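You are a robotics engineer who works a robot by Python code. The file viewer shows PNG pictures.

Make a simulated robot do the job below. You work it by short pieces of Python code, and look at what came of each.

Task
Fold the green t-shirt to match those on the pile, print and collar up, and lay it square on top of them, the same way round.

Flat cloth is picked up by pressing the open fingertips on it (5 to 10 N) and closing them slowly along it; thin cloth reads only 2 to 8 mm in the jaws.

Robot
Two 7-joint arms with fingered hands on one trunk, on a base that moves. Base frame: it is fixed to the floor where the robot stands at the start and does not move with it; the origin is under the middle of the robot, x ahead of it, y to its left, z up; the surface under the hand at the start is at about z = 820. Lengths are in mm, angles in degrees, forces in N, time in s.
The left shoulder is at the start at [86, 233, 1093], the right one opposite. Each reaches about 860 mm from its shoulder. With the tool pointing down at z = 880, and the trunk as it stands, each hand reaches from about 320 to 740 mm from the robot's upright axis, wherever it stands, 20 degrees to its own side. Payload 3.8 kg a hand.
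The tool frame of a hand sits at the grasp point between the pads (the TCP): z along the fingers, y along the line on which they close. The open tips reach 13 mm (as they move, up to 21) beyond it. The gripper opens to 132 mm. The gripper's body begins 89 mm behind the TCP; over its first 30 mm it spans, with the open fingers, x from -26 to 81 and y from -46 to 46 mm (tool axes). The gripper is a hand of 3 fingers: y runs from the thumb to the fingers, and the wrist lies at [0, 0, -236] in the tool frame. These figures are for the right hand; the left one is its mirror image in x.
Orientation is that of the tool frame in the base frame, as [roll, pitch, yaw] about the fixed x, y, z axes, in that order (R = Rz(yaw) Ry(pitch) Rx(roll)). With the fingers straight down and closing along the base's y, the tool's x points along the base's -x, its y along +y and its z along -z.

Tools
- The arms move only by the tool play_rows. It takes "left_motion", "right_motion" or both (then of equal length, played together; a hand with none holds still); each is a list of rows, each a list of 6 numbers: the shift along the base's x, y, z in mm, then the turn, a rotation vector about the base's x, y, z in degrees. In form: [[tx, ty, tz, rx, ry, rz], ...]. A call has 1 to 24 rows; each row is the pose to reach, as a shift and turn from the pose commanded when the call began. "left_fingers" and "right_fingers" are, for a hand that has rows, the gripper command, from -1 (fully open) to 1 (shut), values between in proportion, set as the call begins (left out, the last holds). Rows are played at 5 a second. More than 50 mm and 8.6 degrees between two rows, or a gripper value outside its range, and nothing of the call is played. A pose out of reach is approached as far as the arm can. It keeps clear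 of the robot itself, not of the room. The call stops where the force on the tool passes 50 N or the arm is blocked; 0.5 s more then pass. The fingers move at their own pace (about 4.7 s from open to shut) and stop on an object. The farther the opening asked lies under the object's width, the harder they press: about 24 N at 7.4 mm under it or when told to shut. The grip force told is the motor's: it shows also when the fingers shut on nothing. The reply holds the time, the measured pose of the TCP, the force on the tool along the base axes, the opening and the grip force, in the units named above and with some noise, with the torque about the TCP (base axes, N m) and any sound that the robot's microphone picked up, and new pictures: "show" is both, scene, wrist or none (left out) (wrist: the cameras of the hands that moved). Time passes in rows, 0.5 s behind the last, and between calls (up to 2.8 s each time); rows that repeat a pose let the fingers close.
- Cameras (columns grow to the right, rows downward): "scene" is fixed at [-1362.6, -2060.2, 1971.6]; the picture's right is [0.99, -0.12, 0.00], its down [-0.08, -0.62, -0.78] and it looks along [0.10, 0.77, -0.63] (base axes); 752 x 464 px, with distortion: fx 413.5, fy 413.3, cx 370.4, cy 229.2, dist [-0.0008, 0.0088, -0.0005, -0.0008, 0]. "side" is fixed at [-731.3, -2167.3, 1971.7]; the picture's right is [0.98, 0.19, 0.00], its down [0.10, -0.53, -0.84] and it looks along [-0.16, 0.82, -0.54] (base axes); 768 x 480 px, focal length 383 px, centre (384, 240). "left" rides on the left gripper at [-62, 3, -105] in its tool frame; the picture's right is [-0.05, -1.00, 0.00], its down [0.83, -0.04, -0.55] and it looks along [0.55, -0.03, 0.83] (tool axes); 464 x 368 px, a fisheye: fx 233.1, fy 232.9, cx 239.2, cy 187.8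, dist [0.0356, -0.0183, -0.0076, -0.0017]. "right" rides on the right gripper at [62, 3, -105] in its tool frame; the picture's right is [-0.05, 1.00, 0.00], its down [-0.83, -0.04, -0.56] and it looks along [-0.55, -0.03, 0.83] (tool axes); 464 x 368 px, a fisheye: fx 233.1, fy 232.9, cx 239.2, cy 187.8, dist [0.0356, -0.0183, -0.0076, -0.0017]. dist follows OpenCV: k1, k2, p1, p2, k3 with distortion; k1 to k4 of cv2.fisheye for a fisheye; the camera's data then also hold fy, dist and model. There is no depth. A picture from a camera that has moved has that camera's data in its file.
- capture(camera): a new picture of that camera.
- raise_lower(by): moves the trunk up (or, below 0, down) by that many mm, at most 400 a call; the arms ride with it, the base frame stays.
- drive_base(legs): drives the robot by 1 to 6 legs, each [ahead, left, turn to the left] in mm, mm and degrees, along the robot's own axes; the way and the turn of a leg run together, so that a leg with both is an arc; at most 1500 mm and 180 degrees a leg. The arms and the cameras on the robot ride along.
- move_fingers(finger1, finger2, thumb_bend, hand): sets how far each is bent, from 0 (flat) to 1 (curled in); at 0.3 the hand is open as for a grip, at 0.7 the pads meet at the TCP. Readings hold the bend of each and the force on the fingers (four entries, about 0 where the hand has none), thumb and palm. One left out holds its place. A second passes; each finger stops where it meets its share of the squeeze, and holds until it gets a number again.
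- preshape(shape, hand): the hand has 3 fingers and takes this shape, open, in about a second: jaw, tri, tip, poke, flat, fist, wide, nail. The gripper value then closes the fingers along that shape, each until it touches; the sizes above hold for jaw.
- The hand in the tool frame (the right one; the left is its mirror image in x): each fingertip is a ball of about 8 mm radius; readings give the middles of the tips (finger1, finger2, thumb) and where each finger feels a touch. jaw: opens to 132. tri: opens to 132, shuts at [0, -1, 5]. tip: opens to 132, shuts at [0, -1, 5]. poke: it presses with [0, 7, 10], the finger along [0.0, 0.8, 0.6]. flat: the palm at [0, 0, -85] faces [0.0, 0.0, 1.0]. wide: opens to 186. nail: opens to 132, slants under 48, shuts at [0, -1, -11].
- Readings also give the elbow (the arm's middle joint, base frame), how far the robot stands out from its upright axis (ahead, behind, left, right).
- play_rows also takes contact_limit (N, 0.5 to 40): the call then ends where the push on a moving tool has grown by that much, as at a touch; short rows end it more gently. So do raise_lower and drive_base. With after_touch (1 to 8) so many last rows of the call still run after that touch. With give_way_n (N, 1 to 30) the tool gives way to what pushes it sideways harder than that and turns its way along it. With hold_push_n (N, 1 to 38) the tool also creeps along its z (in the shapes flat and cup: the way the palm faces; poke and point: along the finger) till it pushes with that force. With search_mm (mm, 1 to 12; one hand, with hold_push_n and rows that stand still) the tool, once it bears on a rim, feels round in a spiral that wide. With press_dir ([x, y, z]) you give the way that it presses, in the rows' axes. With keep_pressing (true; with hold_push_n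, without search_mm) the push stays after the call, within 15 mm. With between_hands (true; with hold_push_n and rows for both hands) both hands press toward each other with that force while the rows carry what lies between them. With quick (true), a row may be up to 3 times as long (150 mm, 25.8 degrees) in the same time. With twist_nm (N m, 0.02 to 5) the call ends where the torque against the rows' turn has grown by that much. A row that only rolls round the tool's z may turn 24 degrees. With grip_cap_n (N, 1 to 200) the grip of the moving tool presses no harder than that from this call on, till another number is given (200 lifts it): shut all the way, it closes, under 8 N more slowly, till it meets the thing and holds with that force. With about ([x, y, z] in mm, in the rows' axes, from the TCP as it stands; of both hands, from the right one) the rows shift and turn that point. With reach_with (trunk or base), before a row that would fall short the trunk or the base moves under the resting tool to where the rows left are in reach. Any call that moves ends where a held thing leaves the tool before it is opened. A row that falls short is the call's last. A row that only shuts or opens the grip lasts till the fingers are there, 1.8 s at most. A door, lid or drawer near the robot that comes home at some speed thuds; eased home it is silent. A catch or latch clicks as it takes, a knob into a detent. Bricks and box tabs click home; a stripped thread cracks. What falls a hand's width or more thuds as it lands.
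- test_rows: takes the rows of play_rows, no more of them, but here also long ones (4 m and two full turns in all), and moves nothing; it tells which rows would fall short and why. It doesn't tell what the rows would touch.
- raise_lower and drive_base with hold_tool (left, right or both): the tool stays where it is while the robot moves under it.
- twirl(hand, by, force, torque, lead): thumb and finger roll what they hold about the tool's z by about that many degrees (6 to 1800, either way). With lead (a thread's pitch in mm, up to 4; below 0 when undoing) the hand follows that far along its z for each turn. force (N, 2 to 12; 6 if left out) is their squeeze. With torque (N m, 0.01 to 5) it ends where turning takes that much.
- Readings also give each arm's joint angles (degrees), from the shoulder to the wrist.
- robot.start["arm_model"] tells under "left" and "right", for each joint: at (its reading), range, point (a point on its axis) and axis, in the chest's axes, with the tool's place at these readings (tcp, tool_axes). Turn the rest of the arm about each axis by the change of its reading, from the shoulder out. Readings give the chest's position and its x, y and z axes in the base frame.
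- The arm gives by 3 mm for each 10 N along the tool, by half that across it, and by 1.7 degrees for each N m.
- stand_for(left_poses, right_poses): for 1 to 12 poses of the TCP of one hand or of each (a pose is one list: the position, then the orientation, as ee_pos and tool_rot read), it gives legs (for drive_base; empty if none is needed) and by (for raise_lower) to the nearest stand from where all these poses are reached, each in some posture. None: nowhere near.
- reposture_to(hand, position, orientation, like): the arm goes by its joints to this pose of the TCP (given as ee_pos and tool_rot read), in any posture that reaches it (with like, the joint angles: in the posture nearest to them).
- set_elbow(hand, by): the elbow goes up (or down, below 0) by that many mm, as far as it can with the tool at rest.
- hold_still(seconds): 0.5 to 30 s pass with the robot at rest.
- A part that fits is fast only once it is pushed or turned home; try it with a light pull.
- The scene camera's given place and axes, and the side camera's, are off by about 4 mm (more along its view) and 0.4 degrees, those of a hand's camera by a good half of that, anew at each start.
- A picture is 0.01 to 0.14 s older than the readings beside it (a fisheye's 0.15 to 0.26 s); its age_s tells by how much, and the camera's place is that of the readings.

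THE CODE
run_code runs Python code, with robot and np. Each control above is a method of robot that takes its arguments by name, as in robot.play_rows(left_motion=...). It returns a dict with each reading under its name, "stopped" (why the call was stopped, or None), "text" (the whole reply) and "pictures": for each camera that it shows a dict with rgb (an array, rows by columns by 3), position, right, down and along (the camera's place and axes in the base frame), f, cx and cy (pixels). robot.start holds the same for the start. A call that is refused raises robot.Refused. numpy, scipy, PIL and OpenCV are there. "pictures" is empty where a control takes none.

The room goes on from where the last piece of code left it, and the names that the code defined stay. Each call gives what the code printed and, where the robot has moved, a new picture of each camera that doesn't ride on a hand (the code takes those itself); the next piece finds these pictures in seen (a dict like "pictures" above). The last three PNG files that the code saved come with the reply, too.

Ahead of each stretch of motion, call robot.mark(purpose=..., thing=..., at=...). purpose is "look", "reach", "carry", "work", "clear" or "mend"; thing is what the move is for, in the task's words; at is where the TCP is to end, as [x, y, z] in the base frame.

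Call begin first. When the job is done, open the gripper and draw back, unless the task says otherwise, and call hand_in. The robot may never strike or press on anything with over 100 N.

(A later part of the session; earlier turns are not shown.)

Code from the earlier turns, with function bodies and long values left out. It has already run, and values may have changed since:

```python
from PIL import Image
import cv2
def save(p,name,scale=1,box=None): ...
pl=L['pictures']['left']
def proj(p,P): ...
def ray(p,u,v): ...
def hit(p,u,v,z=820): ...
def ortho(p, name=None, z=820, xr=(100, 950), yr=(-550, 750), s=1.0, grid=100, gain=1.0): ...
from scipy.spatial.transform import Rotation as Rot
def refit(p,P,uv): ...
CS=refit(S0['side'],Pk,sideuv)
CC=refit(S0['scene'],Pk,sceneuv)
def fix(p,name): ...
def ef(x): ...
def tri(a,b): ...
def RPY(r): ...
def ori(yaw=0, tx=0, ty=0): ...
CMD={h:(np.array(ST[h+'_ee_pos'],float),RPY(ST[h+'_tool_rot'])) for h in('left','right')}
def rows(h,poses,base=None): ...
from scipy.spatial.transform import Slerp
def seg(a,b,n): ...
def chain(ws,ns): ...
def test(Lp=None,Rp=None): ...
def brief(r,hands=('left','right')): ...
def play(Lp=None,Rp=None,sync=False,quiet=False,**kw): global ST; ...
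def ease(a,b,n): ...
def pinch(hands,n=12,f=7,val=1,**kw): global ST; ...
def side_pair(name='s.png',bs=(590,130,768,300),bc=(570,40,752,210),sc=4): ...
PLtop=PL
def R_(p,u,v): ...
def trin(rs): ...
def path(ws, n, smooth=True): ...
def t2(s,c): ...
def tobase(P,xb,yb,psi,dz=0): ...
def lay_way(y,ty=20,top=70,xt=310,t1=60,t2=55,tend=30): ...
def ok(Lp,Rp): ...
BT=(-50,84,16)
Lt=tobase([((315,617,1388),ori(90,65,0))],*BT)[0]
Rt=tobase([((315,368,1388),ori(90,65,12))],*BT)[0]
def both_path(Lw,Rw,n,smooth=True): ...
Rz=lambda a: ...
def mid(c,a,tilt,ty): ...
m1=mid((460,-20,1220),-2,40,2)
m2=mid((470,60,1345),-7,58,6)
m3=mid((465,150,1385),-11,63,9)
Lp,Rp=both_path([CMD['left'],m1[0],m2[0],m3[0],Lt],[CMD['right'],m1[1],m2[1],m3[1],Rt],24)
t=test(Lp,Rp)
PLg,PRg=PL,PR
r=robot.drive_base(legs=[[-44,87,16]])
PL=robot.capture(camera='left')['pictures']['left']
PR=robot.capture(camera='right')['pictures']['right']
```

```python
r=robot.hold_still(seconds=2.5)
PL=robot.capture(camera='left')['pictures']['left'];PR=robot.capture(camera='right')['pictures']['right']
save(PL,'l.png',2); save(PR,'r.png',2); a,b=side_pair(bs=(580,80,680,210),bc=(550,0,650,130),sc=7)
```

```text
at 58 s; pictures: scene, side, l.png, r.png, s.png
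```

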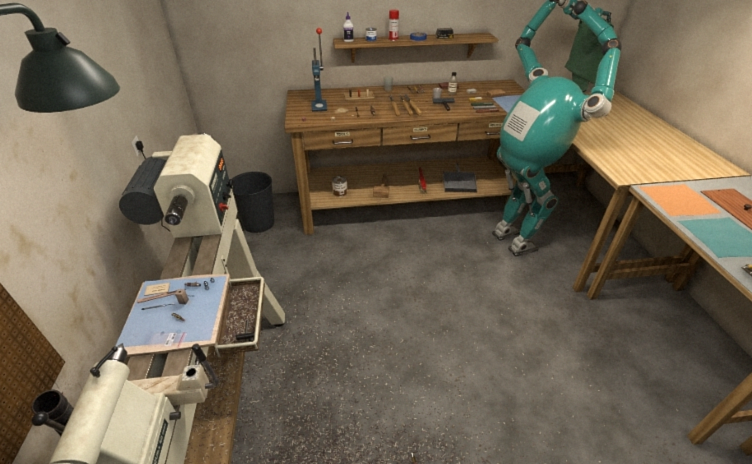

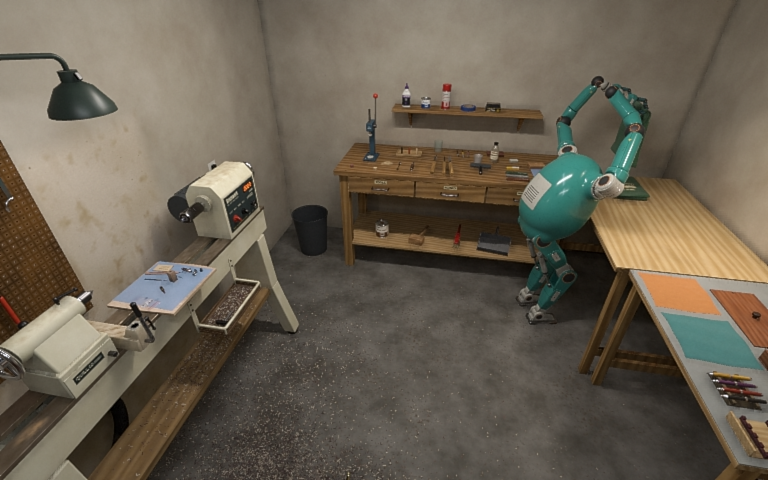

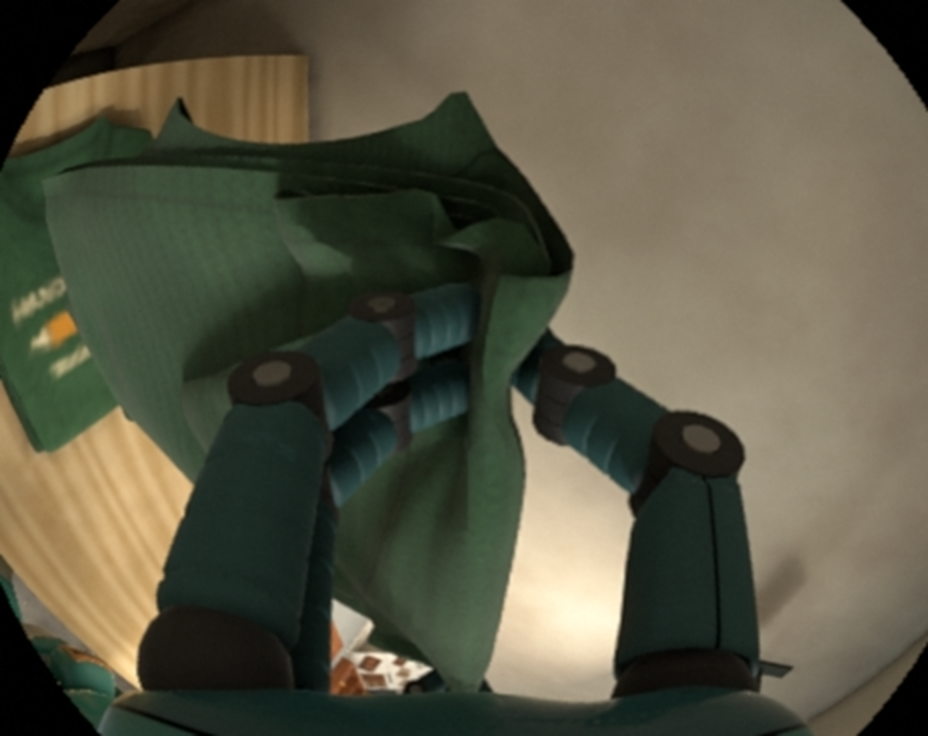

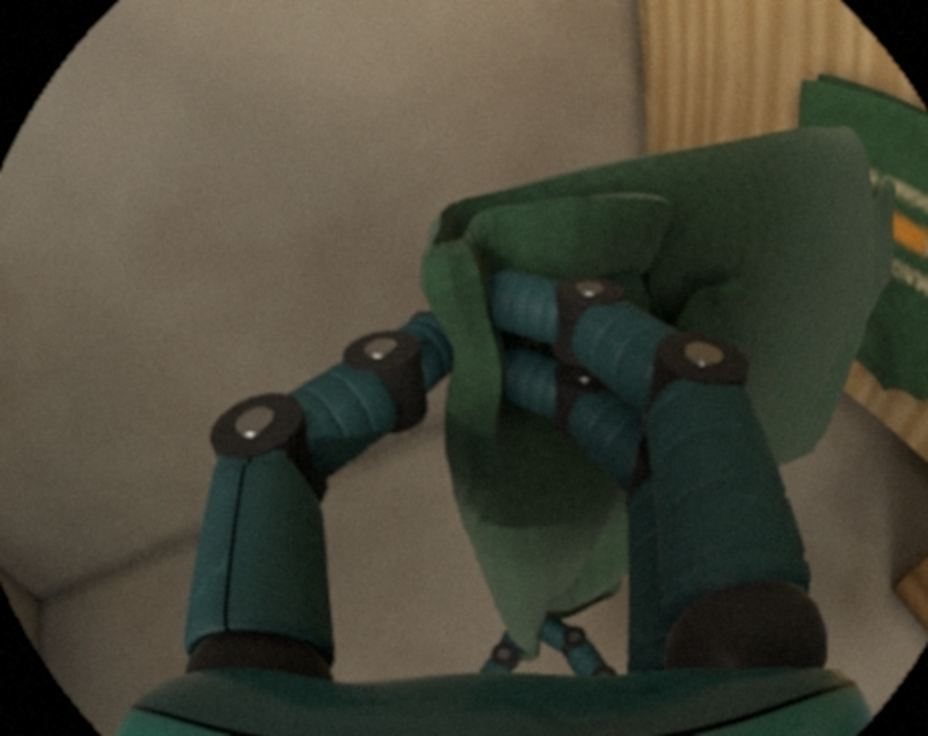

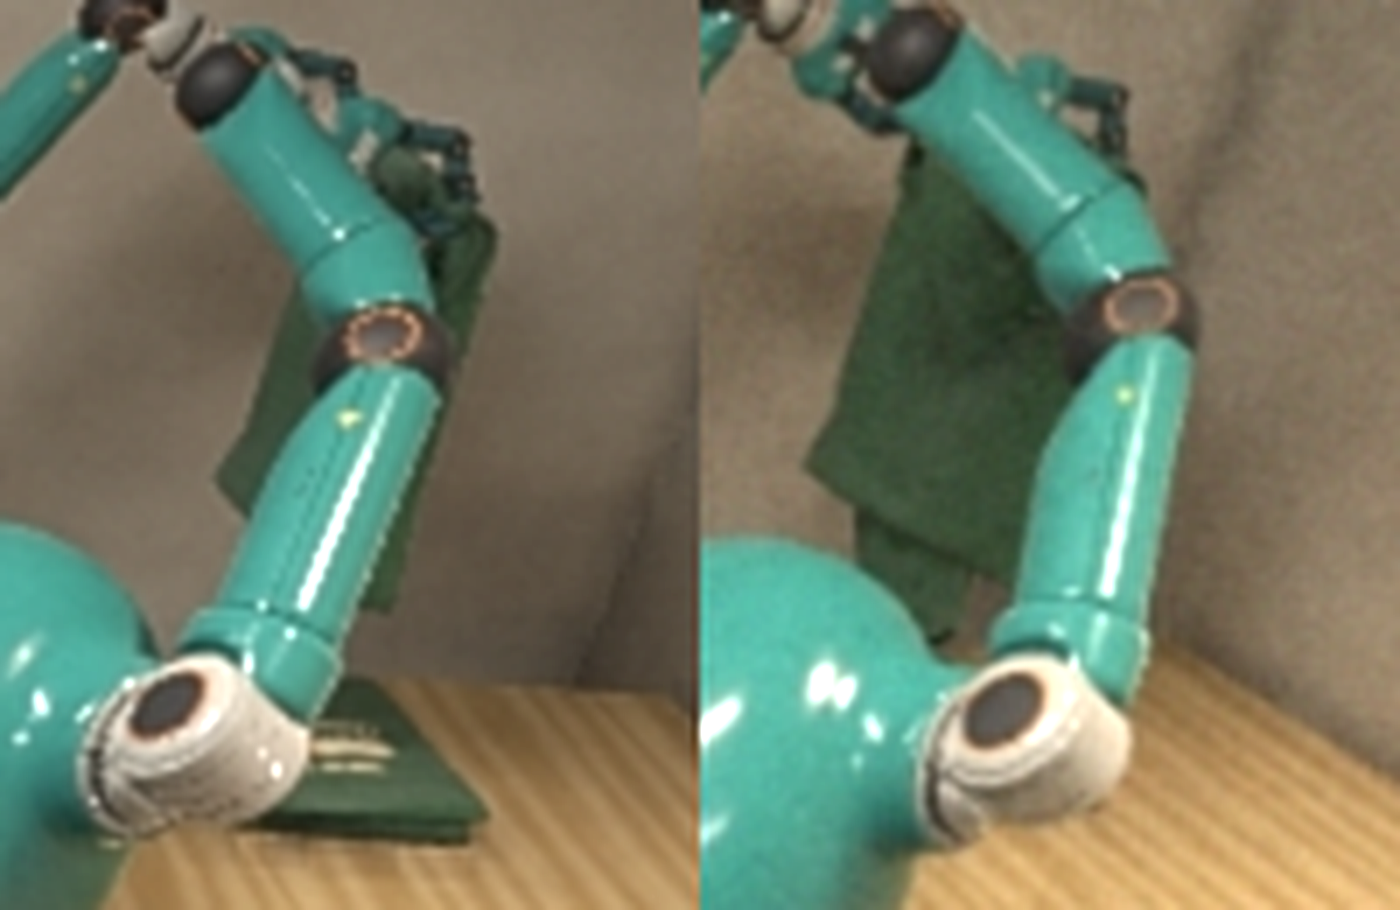

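```python
PLk,PRk,SK,CK=PL,PR,a,b
def s7(u,v): return R_(CS,u/7+580-.5,v/7+80-.5)
def c7(u,v): return R_(CC,(u-700)/7+550-.5,v/7-.5)
print('hem corner',trin([R_(PL,45/2,182/2),s7(217,480),c7(805,468)]))
print('fold corner',trin([R_(PR,852/2,131/2),s7(388,610)]))
print('sleeve?',trin([s7(300,700),c7(945,640)]))
for h in('left','right'):
    u,v,_=proj(CS,CMD[h][0]); u2,v2,_=proj(CC,CMD[h][0]); print(h,((u+.5-580)*7).round(),((v+.5-80)*7).round(),((u2+.5-550)*7+700).round(),((v2+.5)*7).round())
for z in (900,930,960,990,1020,1050):
    print(z,[np.round([(proj(CC,[330,y,z])[0]+.5-550)*7+700,(proj(CC,[330,y,z])[1]+.5)*7]).tolist() for y in (400,520,660)])
A=ortho(PL,None,z=853,xr=(180,620),yr=(280,760),s=1.5,gain=1.6,grid=50);B=ortho(PR,None,z=853,xr=(180,620),yr=(280,760),s=1.5,gain=1.8,grid=50)
Image.fromarray(np.hstack([A,B])).save('a.png')
A=ortho(PLtop,None,z=853,xr=(180,620),yr=(280,760),s=1.5,gain=1.6,grid=50);B=ortho(pl,None,z=853,xr=(180,620),yr=(280,760),s=1.5,gain=1.6,grid=50)
Image.fromarray(np.hstack([A,B])).save('b.png')
A=ortho(PRg,None,z=853,xr=(180,620),yr=(280,760),s=1.5,gain=1.8,grid=50);B=ortho(SK,None,z=853,xr=(180,620),yr=(280,760),s=1.5,gain=1.6,grid=50)
Image.fromarray(np.hstack([A,B])).save('c.png')
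```

```text
hem corner (array([ 307.2,  654.1, 1055. ]), [3.6, 0.5, 4.1])
fold corner (array([ 371.9,  356.2, 1043. ]), [0.6, 0.5])
sleeve? (array([336.1, 391.4, 959. ]), [19.9, 19.9])
left 352.0 145.0 949.0 102.0
right 450.0 216.0 1106.0 169.0
900 [[915.0, 721.0], [852.0, 673.0], [783.0, 621.0]]
930 [[925.0, 690.0], [861.0, 643.0], [792.0, 592.0]]
960 [[936.0, 658.0], [871.0, 612.0], [800.0, 562.0]]
990 [[946.0, 626.0], [881.0, 581.0], [809.0, 531.0]]
1020 [[957.0, 594.0], [890.0, 549.0], [818.0, 500.0]]
1050 [[968.0, 561.0], [900.0, 517.0], [827.0, 469.0]]
at 58 s; pictures: a.png, b.png, c.png
```

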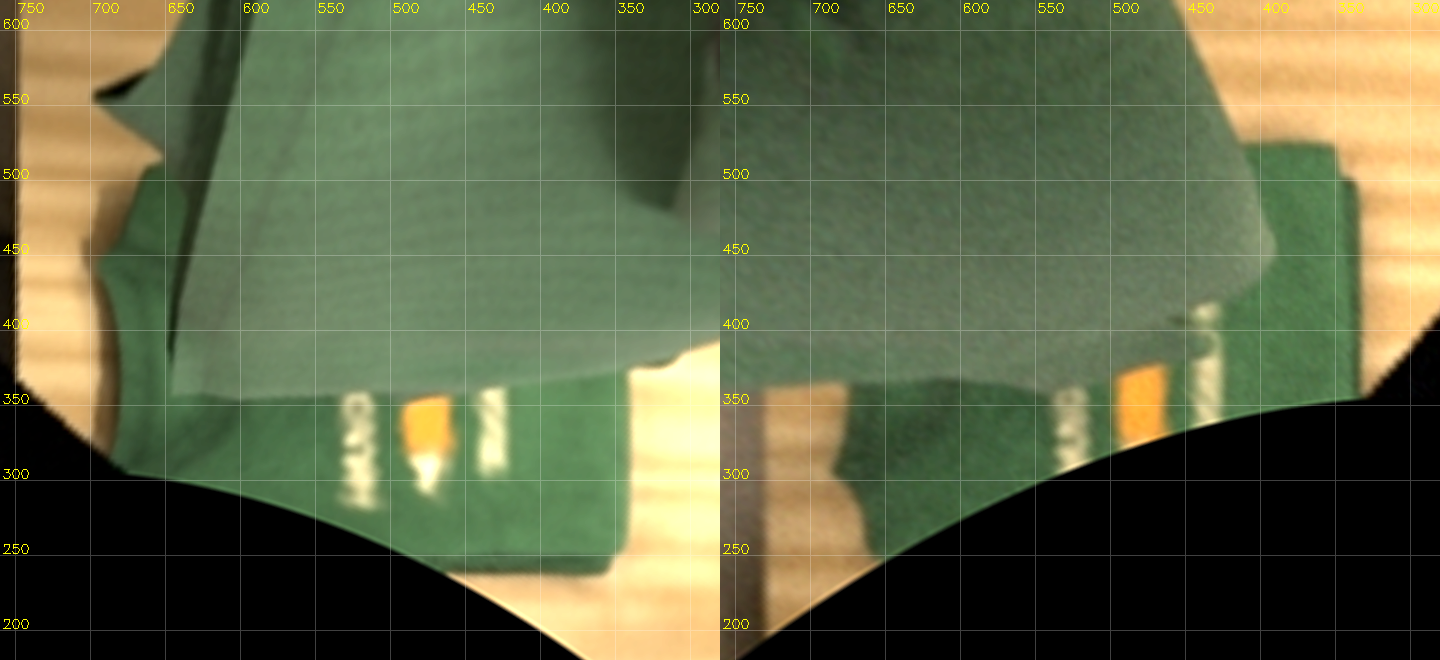

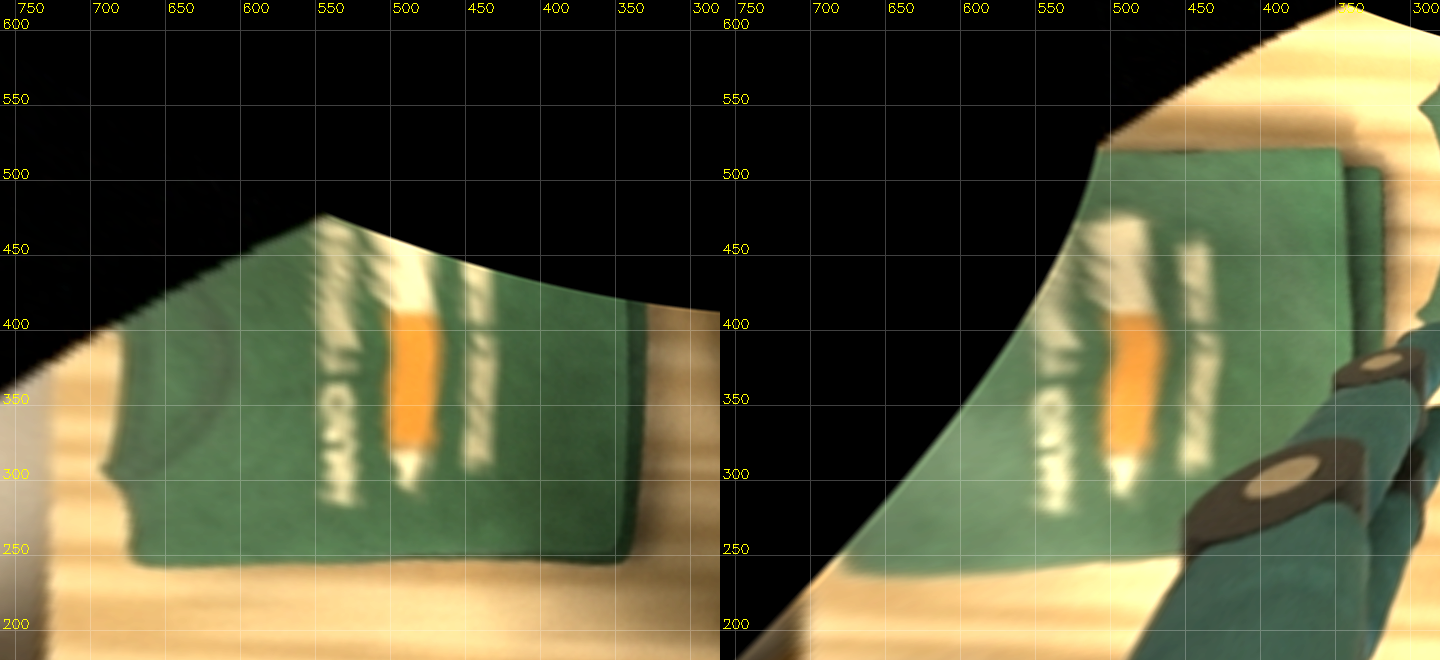

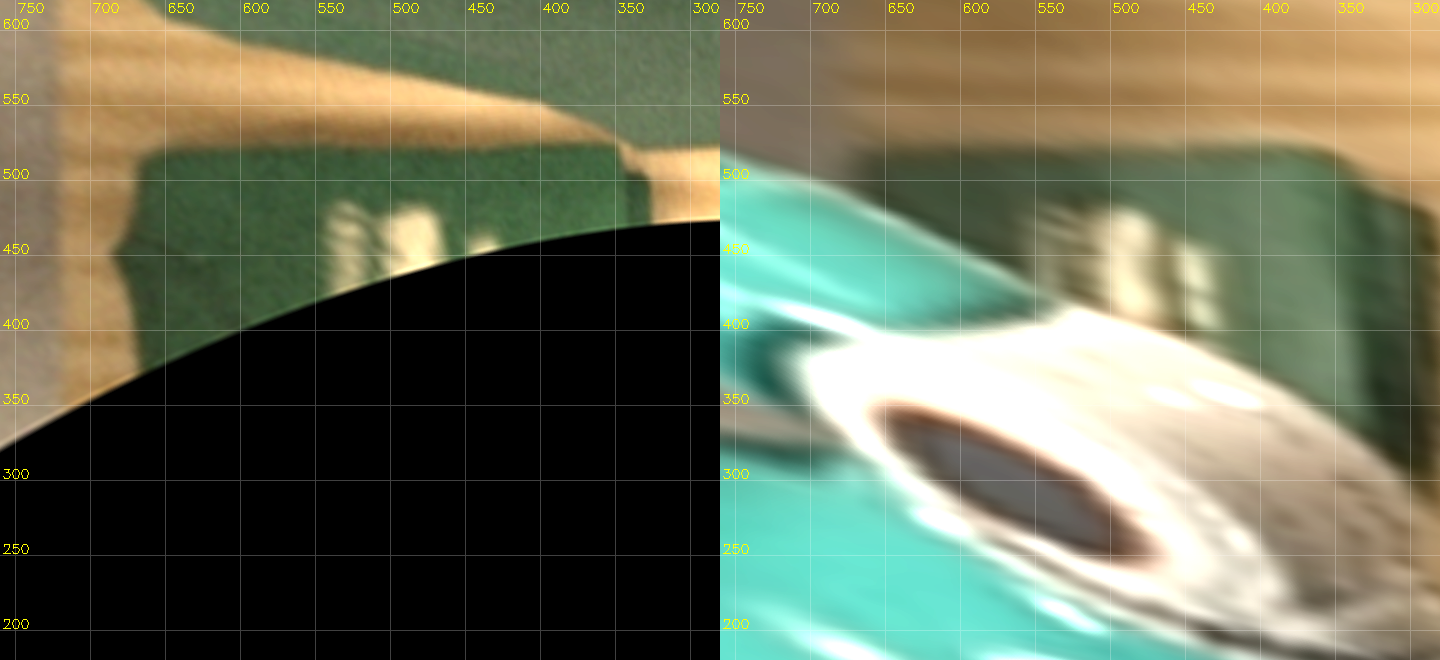

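```python
print([ (lambda d,o:(o+d*(1047-o[2])/d[2]).round())(ray(PL,u/2,v/2),PL['position']) for u,v in[(45,182),(58,270),(90,350),(130,415),(190,480)]])
for uv in[(185,385),(205,450),(278,198)]:
    o=PL['position'];d=ray(PL,uv[0]/2,uv[1]/2); print(uv,[(o+d*(x-o[0])/d[0]).round() for x in(300,315,330)])
YL,YR=623,374
def W2(x,z,t,tyR=0,tyL=0): return ((x,YL,z),ori(90,t,tyL)),((x,YR,z),ori(90,t,tyR))
for x0,t0,ty0,t1,ty1,t2,ty2 in [(250,60,25,45,15,45,10),(265,60,20,45,12,45,10),(265,50,25,35,15,40,10),(280,55,15,40,10,40,5),(280,65,15,50,10,45,5),(250,50,35,35,20,40,10)]:
    ws=[(CMD['left'],CMD['right']),W2(x0,1340,t0,ty0),W2(355,1205,t1,ty1),W2(480,1150,t2,ty2),W2(528,1080,t2,ty2)]
    Lp,Rp=both_path([w[0] for w in ws],[w[1] for w in ws],20,False)
    print(x0,t0,ty0,t1,ty1,t2,ty2,ok(Lp,Rp))
```

```text
[array([ 313.,  653., 1047.]), array([ 309.,  585., 1047.]), array([ 314.,  512., 1047.]), array([ 327.,  438., 1047.]), array([ 357.,  329., 1047.])]
(185, 385) [array([ 300.,  559., 1247.]), array([ 315.,  538., 1214.]), array([ 330.,  517., 1182.])]
(205, 450) [array([ 300.,  517., 1243.]), array([ 315.,  488., 1209.]), array([ 330.,  459., 1176.])]
(278, 198) [array([ 300.,  649., 1332.]), array([ 315.,  644., 1315.]), array([ 330.,  640., 1298.])]
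250 60 25 45 15 45 10 OK
265 60 20 45 12 45 10 OK
265 50 25 35 15 40 10 OK
280 55 15 40 10 40 5 OK
280 65 15 50 10 45 5 OK
250 50 35 35 20 40 10 OK
at 58 s; pictures: scene, side
```

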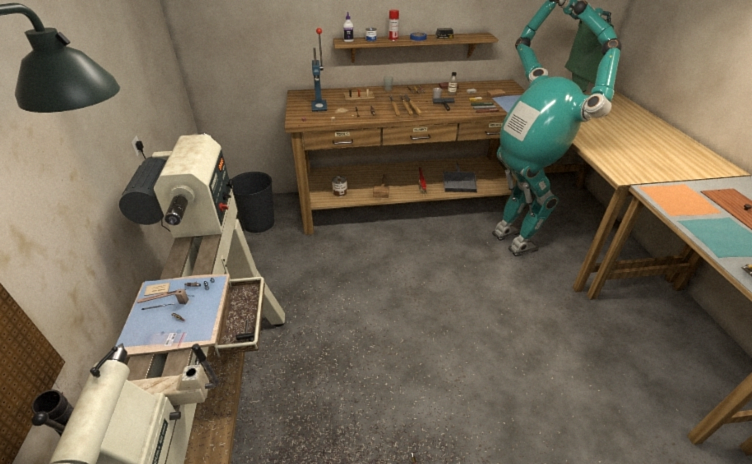

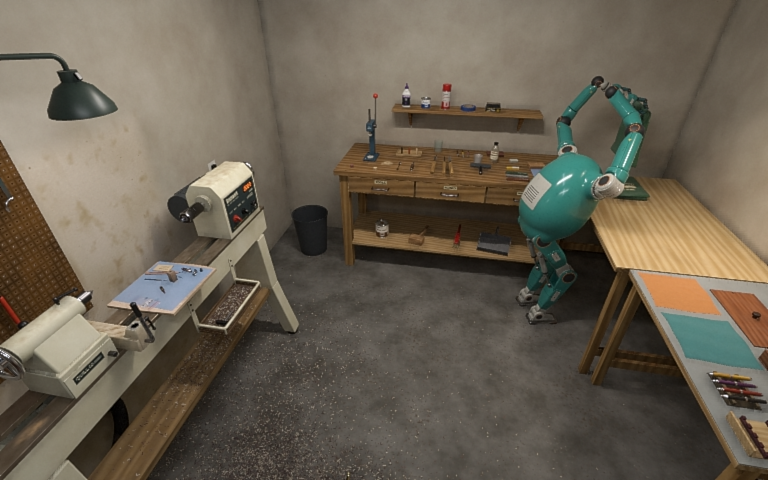

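```python
ws=[(CMD['left'],CMD['right']),W2(264,1358,60,22),W2(268,1335,57,21),W2(360,1210,42,13),W2(460,1145,40,8)]
Lp,Rp=both_path([w[0] for w in ws],[w[1] for w in ws],24)
t=test(Lp,Rp); assert 'every row' in t['text']
robot.mark(purpose='work',thing='green t-shirt',at=[460,YL,1145])
r=play(Lp,Rp)
def look(z=866,bs=(590,110,690,210),bc=(560,20,660,120)):
    global PL,PR,a,b
    PL=robot.capture(camera='left')['pictures']['left'];PR=robot.capture(camera='right')['pictures']['right']
    im=np.hstack([PL['rgb'],PR['rgb']]); im=np.clip(im*1.35,0,255).astype(np.uint8)
    Image.fromarray(im).resize((1856,736),Image.LANCZOS).save('w.png')
    A=ortho(PL,None,z=z,xr=(180,620),yr=(280,760),s=1.5,gain=1.6,grid=50);B=ortho(PR,None,z=z,xr=(180,620),yr=(280,760),s=1.5,gain=1.8,grid=50)
    im=np.hstack([A,B])
    for off in (0,A.shape[1]):
        cv2.rectangle(im,(off+int((760-692)*1.5),int((620-522)*1.5)),(off+int((760-343)*1.5),int((620-246)*1.5)),(255,0,0),1)
    Image.fromarray(im).save('o.png')
    a,b=side_pair(bs=bs,bc=bc,sc=7)
look()
```

```text
every row is in reach
t 63.1 stopped None
left pos [460.3, 623.3, 1144.5] rot [-140.2, -0.1, -90.1] F [-0.7, 0.5, 0.4] w 3.0 g 24.1
   tips [[-12.2, 5.3, 5.1], [11.7, 6.4, 4.4], [-0.3, -14.3, 4.8]] ff [0.1, 0.1, 0.0, 0.0, 0.0, 0.0] j [123.1, 90.8, -67.9, 81.0, -80.2, 75.3, 6.2]
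right pos [460.5, 374.1, 1144.7] rot [-139.7, 7.4, -87.1] F [0.2, 0.5, -0.4] w 6.1 g 24.2
   tips [[12.2, 9.3, 3.8], [-11.4, 9.4, 5.4], [-0.1, -11.1, 4.0]] ff [0.0, 0.0, 0.1, 0.0, 0.0, 0.0] j [142.4, 16.1, -66.4, 62.7, -112.4, 99.9, 88.4]
at 64 s; pictures: scene, side, w.png, o.png, s.png
```

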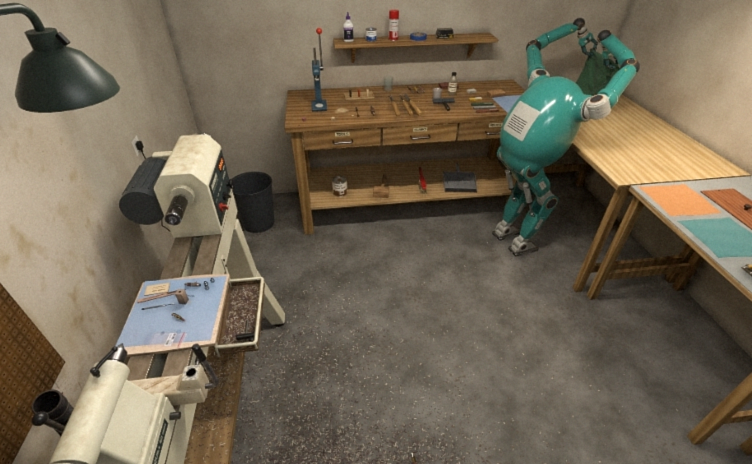

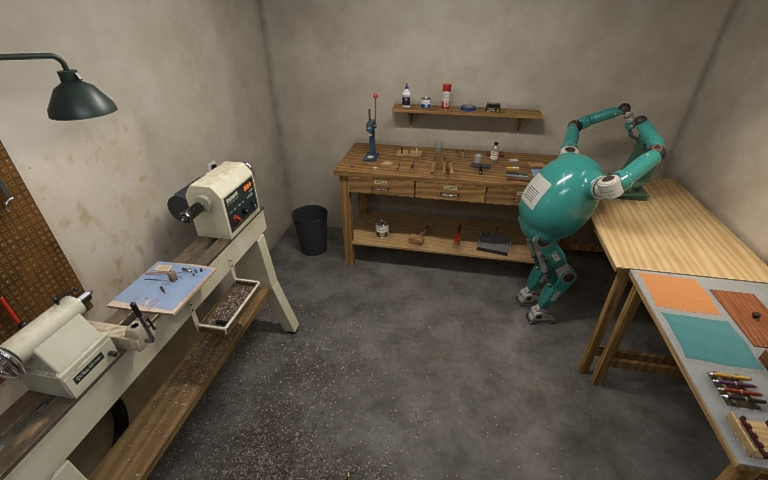

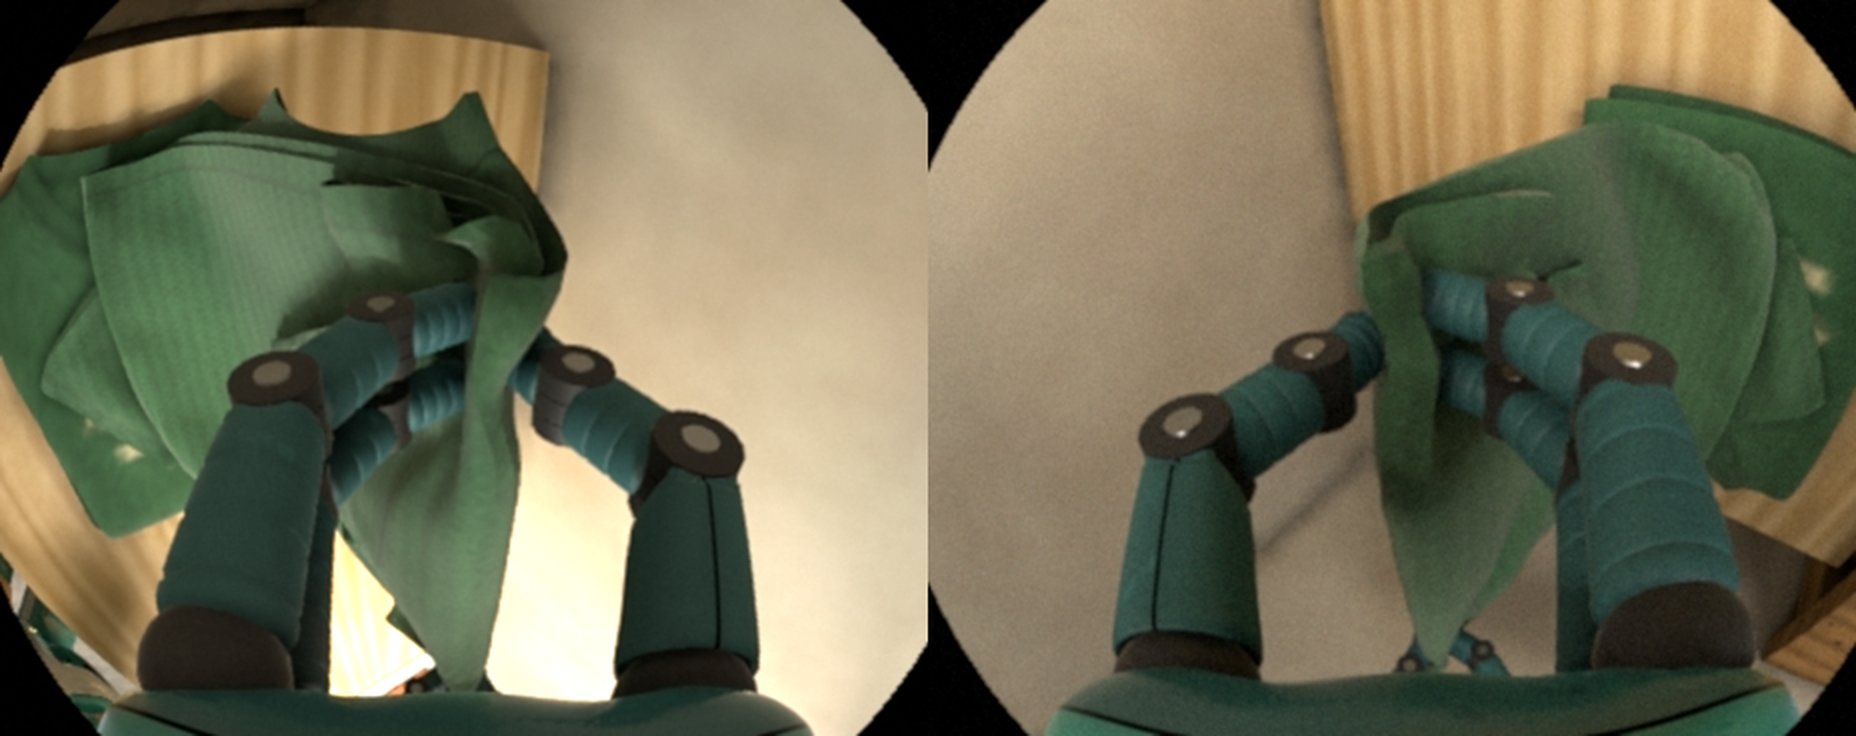

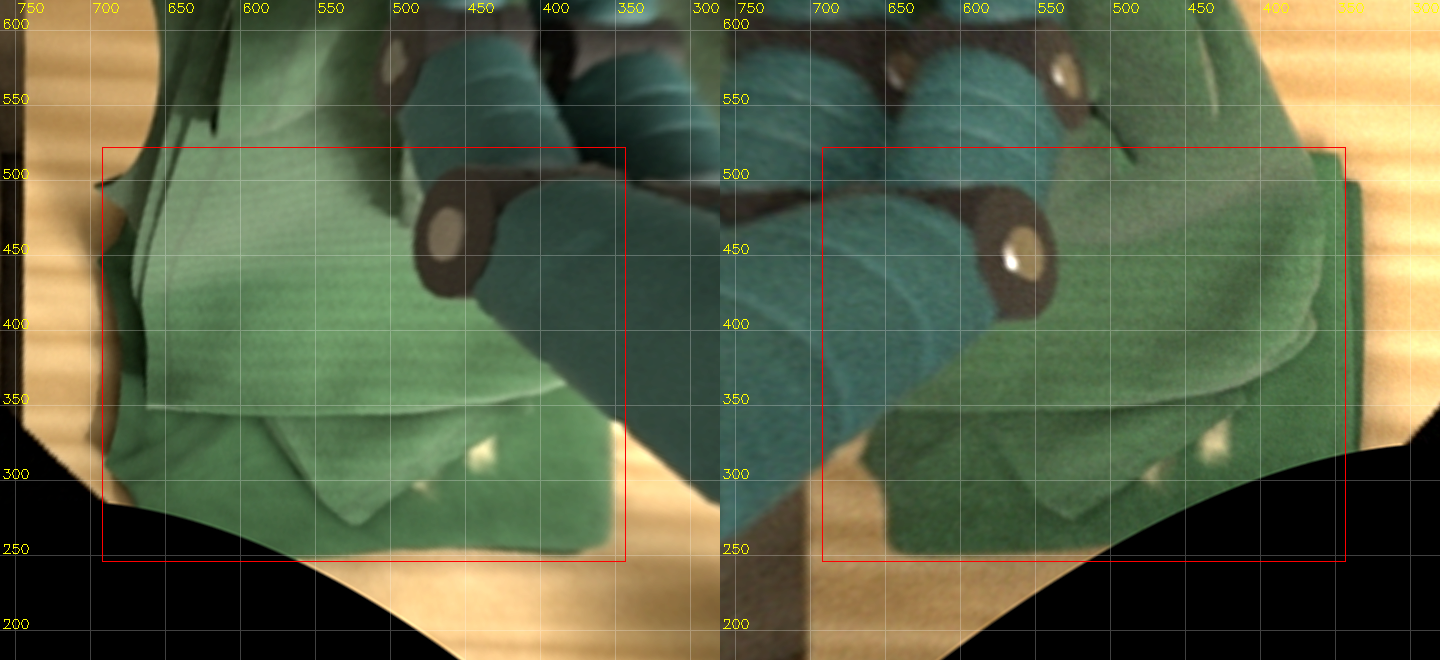

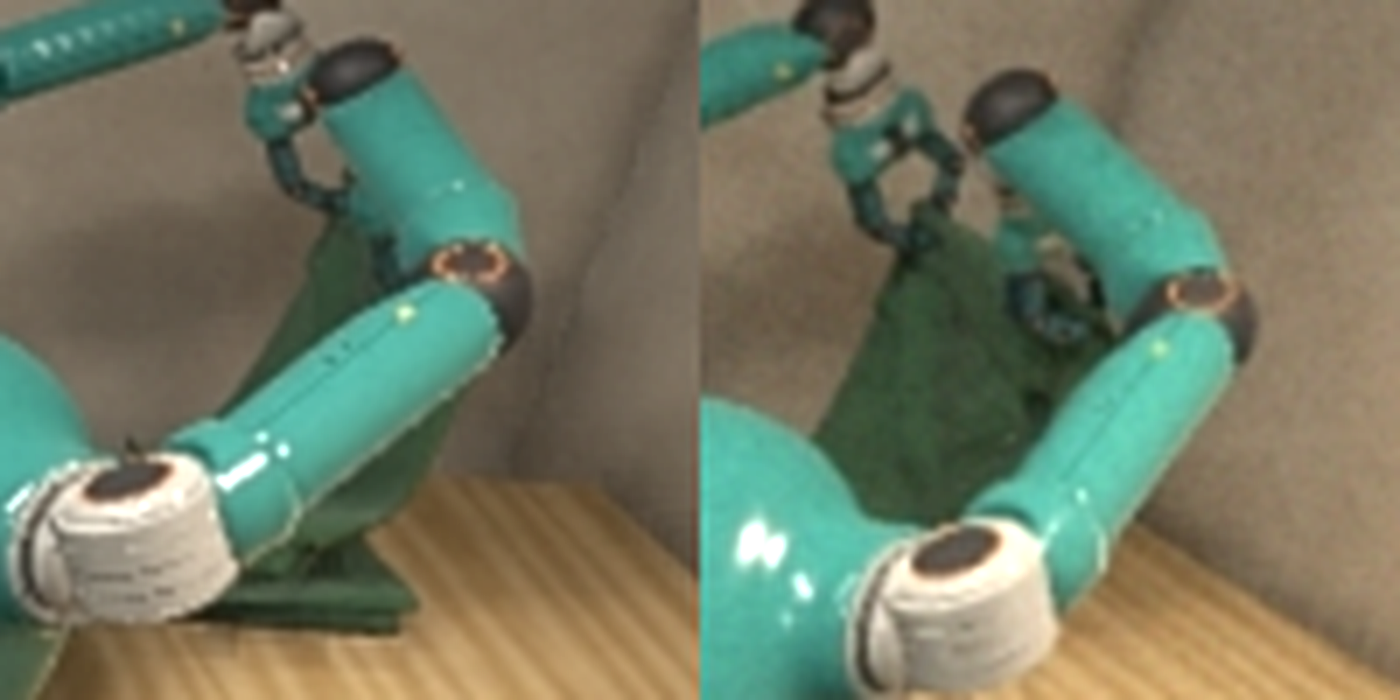

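```python
ws=[(CMD['left'],CMD['right']),W2(495,1140,40,8),W2(535,1125,40,8)]
Lp,Rp=both_path([w[0] for w in ws],[w[1] for w in ws],8)
t=test(Lp,Rp); assert 'every row' in t['text']
robot.mark(purpose='work',thing='green t-shirt',at=[535,YL,1125])
r=play(Lp,Rp)
look()
```

```text
every row is in reach
t 65.9 stopped None
left pos [534.6, 622.6, 1124.8] rot [-140.2, -0.1, -90.1] F [-0.3, 0.6, 0.2] w 3.0 g 23.7
   tips [[-12.2, 5.3, 5.1], [11.7, 6.4, 4.4], [-0.3, -14.3, 4.8]] ff [0.0, 0.0, 0.0, 0.1, 0.1, 0.0] j [123.8, 78.1, -71.7, 65.0, -81.9, 71.7, 1.4]
right pos [535.0, 373.9, 1124.5] rot [-139.7, 7.5, -87.1] F [0.0, 0.4, -0.3] w 6.1 g 24.4
   tips [[12.2, 9.3, 3.8], [-11.4, 9.4, 5.4], [-0.1, -11.1, 4.0]] ff [0.0, 0.0, 0.0, 0.0, 0.0, 0.1] j [139.4, 15.1, -68.7, 50.2, -114.8, 91.5, 78.2]
at 67 s; pictures: scene, side, w.png, o.png, s.png
```

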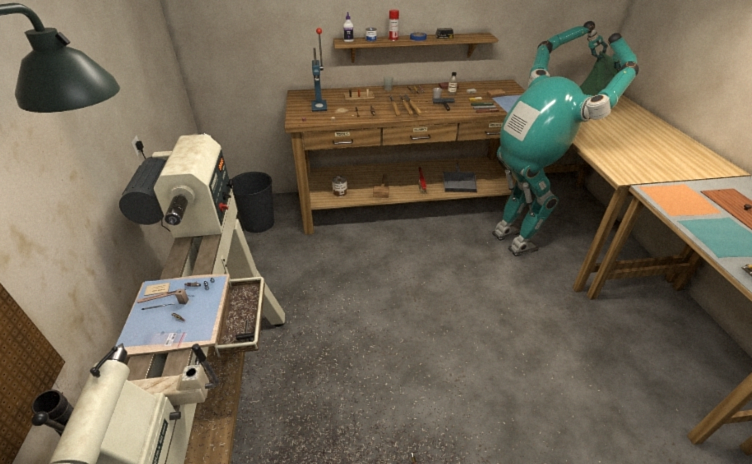

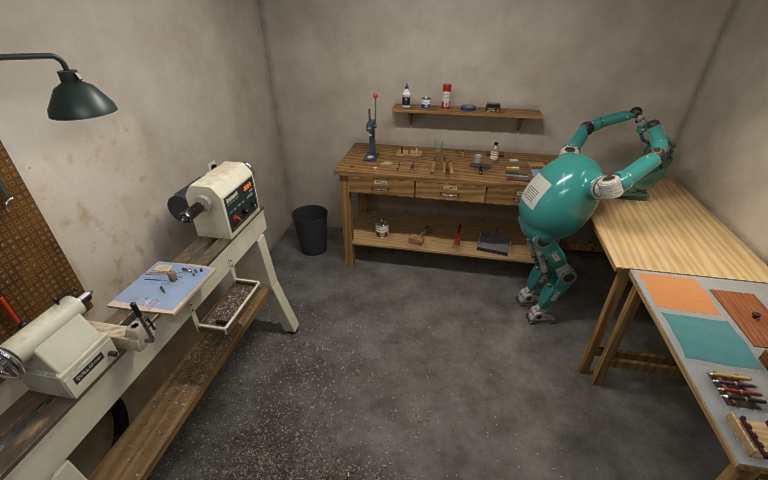

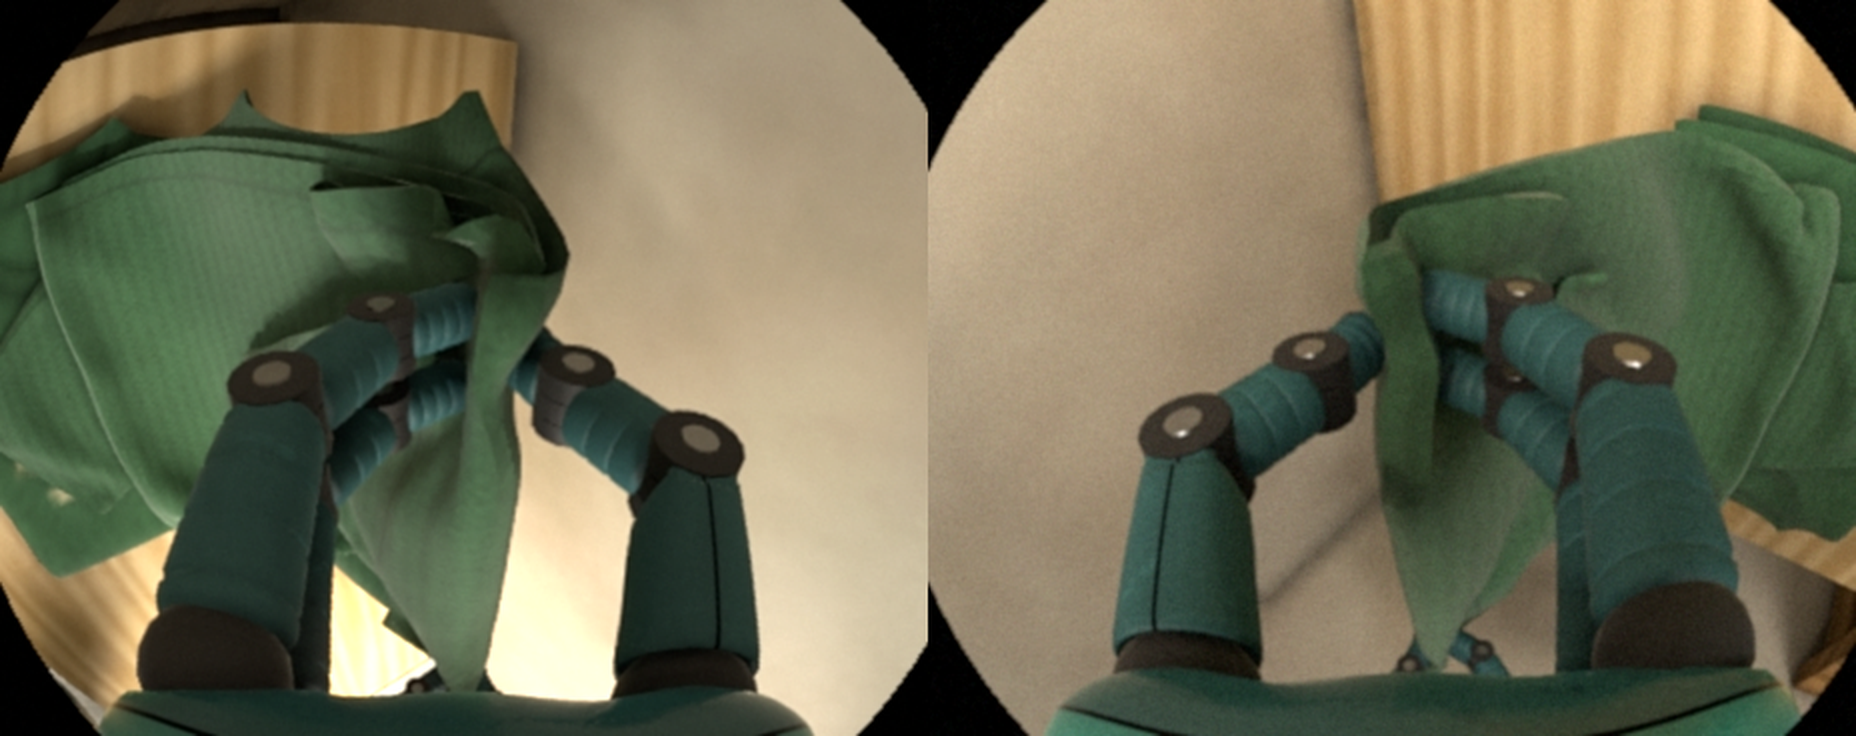

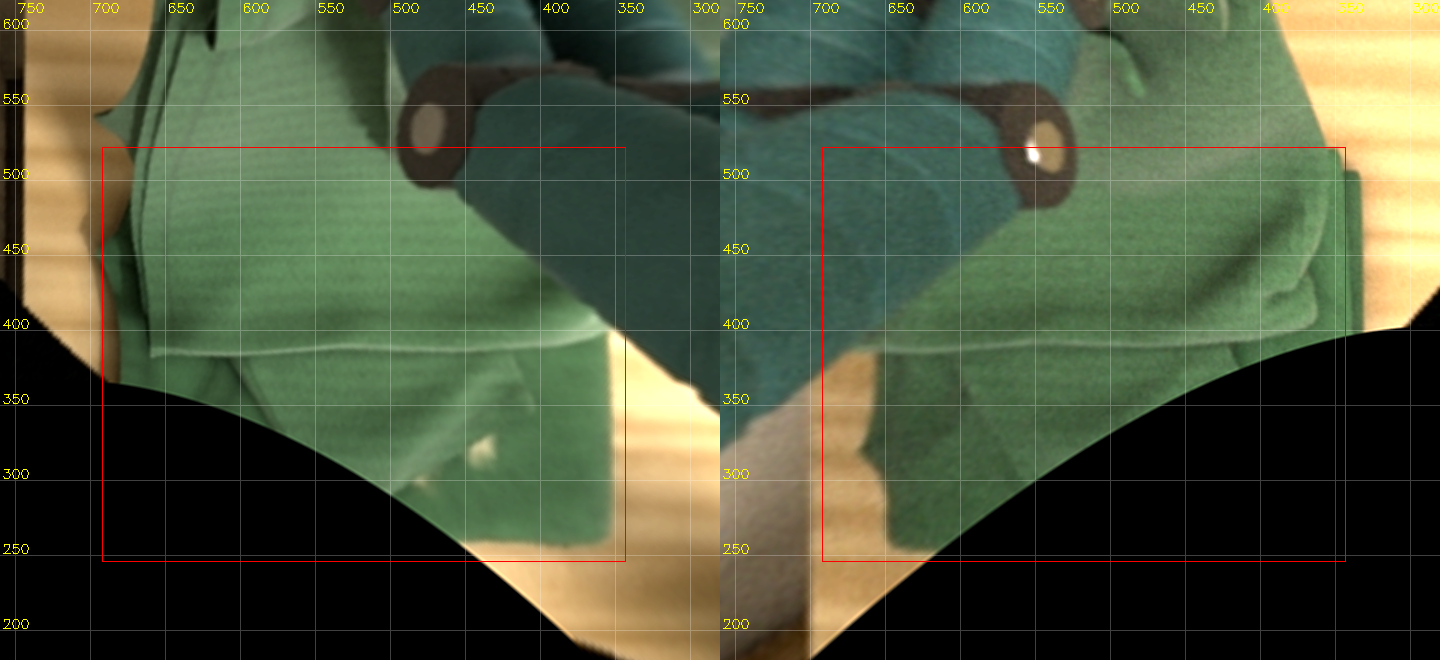

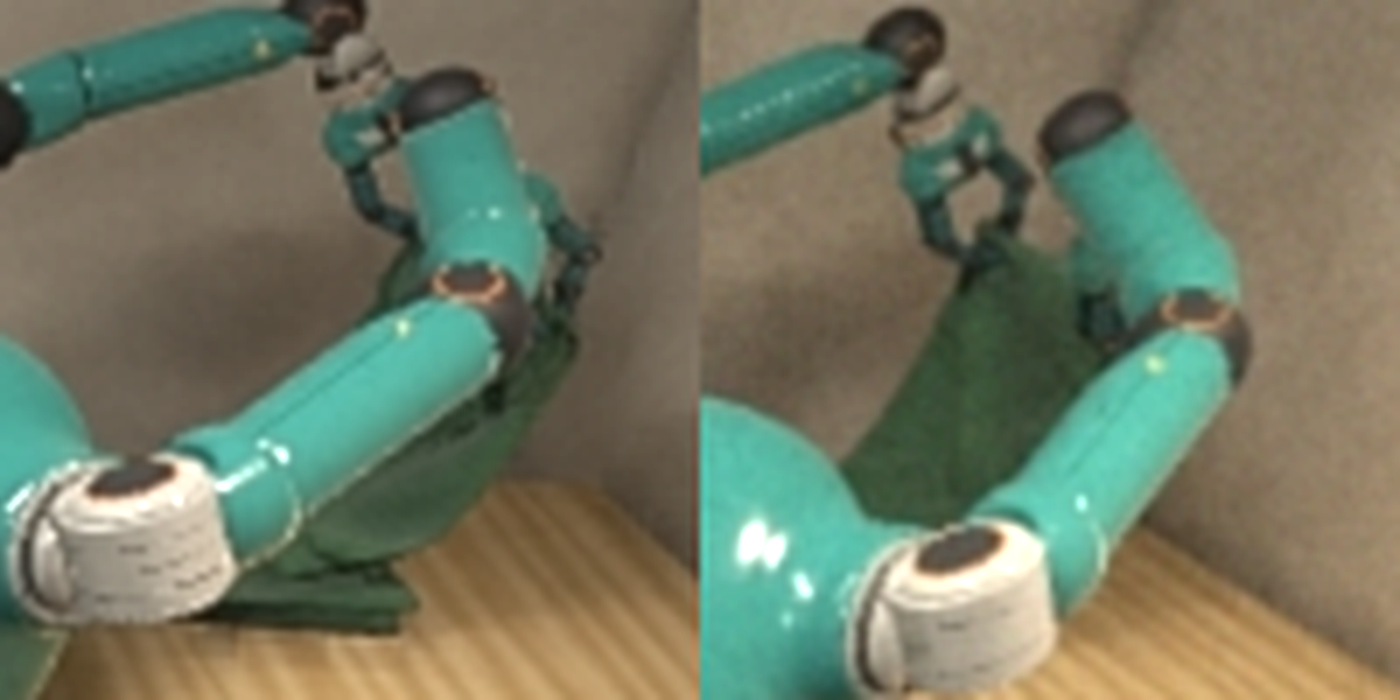

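```python
ws=[(CMD['left'],CMD['right']),W2(560,1122,39,8),W2(565,1108,37,7),W2(552,1082,33,6)]
Lp,Rp=both_path([w[0] for w in ws],[w[1] for w in ws],8)
t=test(Lp,Rp); assert 'every row' in t['text']
robot.mark(purpose='work',thing='green t-shirt',at=[552,YL,1082])
r=play(Lp,Rp)
look()
```

```text
every row is in reach
t 68.8 stopped None
left pos [552.2, 622.2, 1082.1] rot [-147.1, -0.3, -89.9] F [-0.7, 0.4, 0.4] w 3.0 g 24.0
   tips [[-11.5, 5.2, 6.7], [11.9, 6.6, 4.9], [-0.3, -14.3, 4.8]] ff [0.1, 0.1, 0.0, 0.0, 0.0, 0.1] j [122.5, 70.9, -73.3, 55.2, -82.0, 75.4, -2.1]
right pos [552.2, 373.7, 1082.2] rot [-146.7, 5.8, -88.3] F [0.4, 0.4, -0.4] w 6.1 g 23.5
   tips [[11.6, 8.4, 4.6], [-11.4, 9.4, 5.4], [-0.1, -11.1, 4.0]] ff [0.0, 0.0, 0.0, 0.0, 0.0, 0.0] j [137.1, 10.7, -68.2, 38.2, -111.9, 89.9, 71.1]
at 69 s; pictures: scene, side, w.png, o.png, s.png
```

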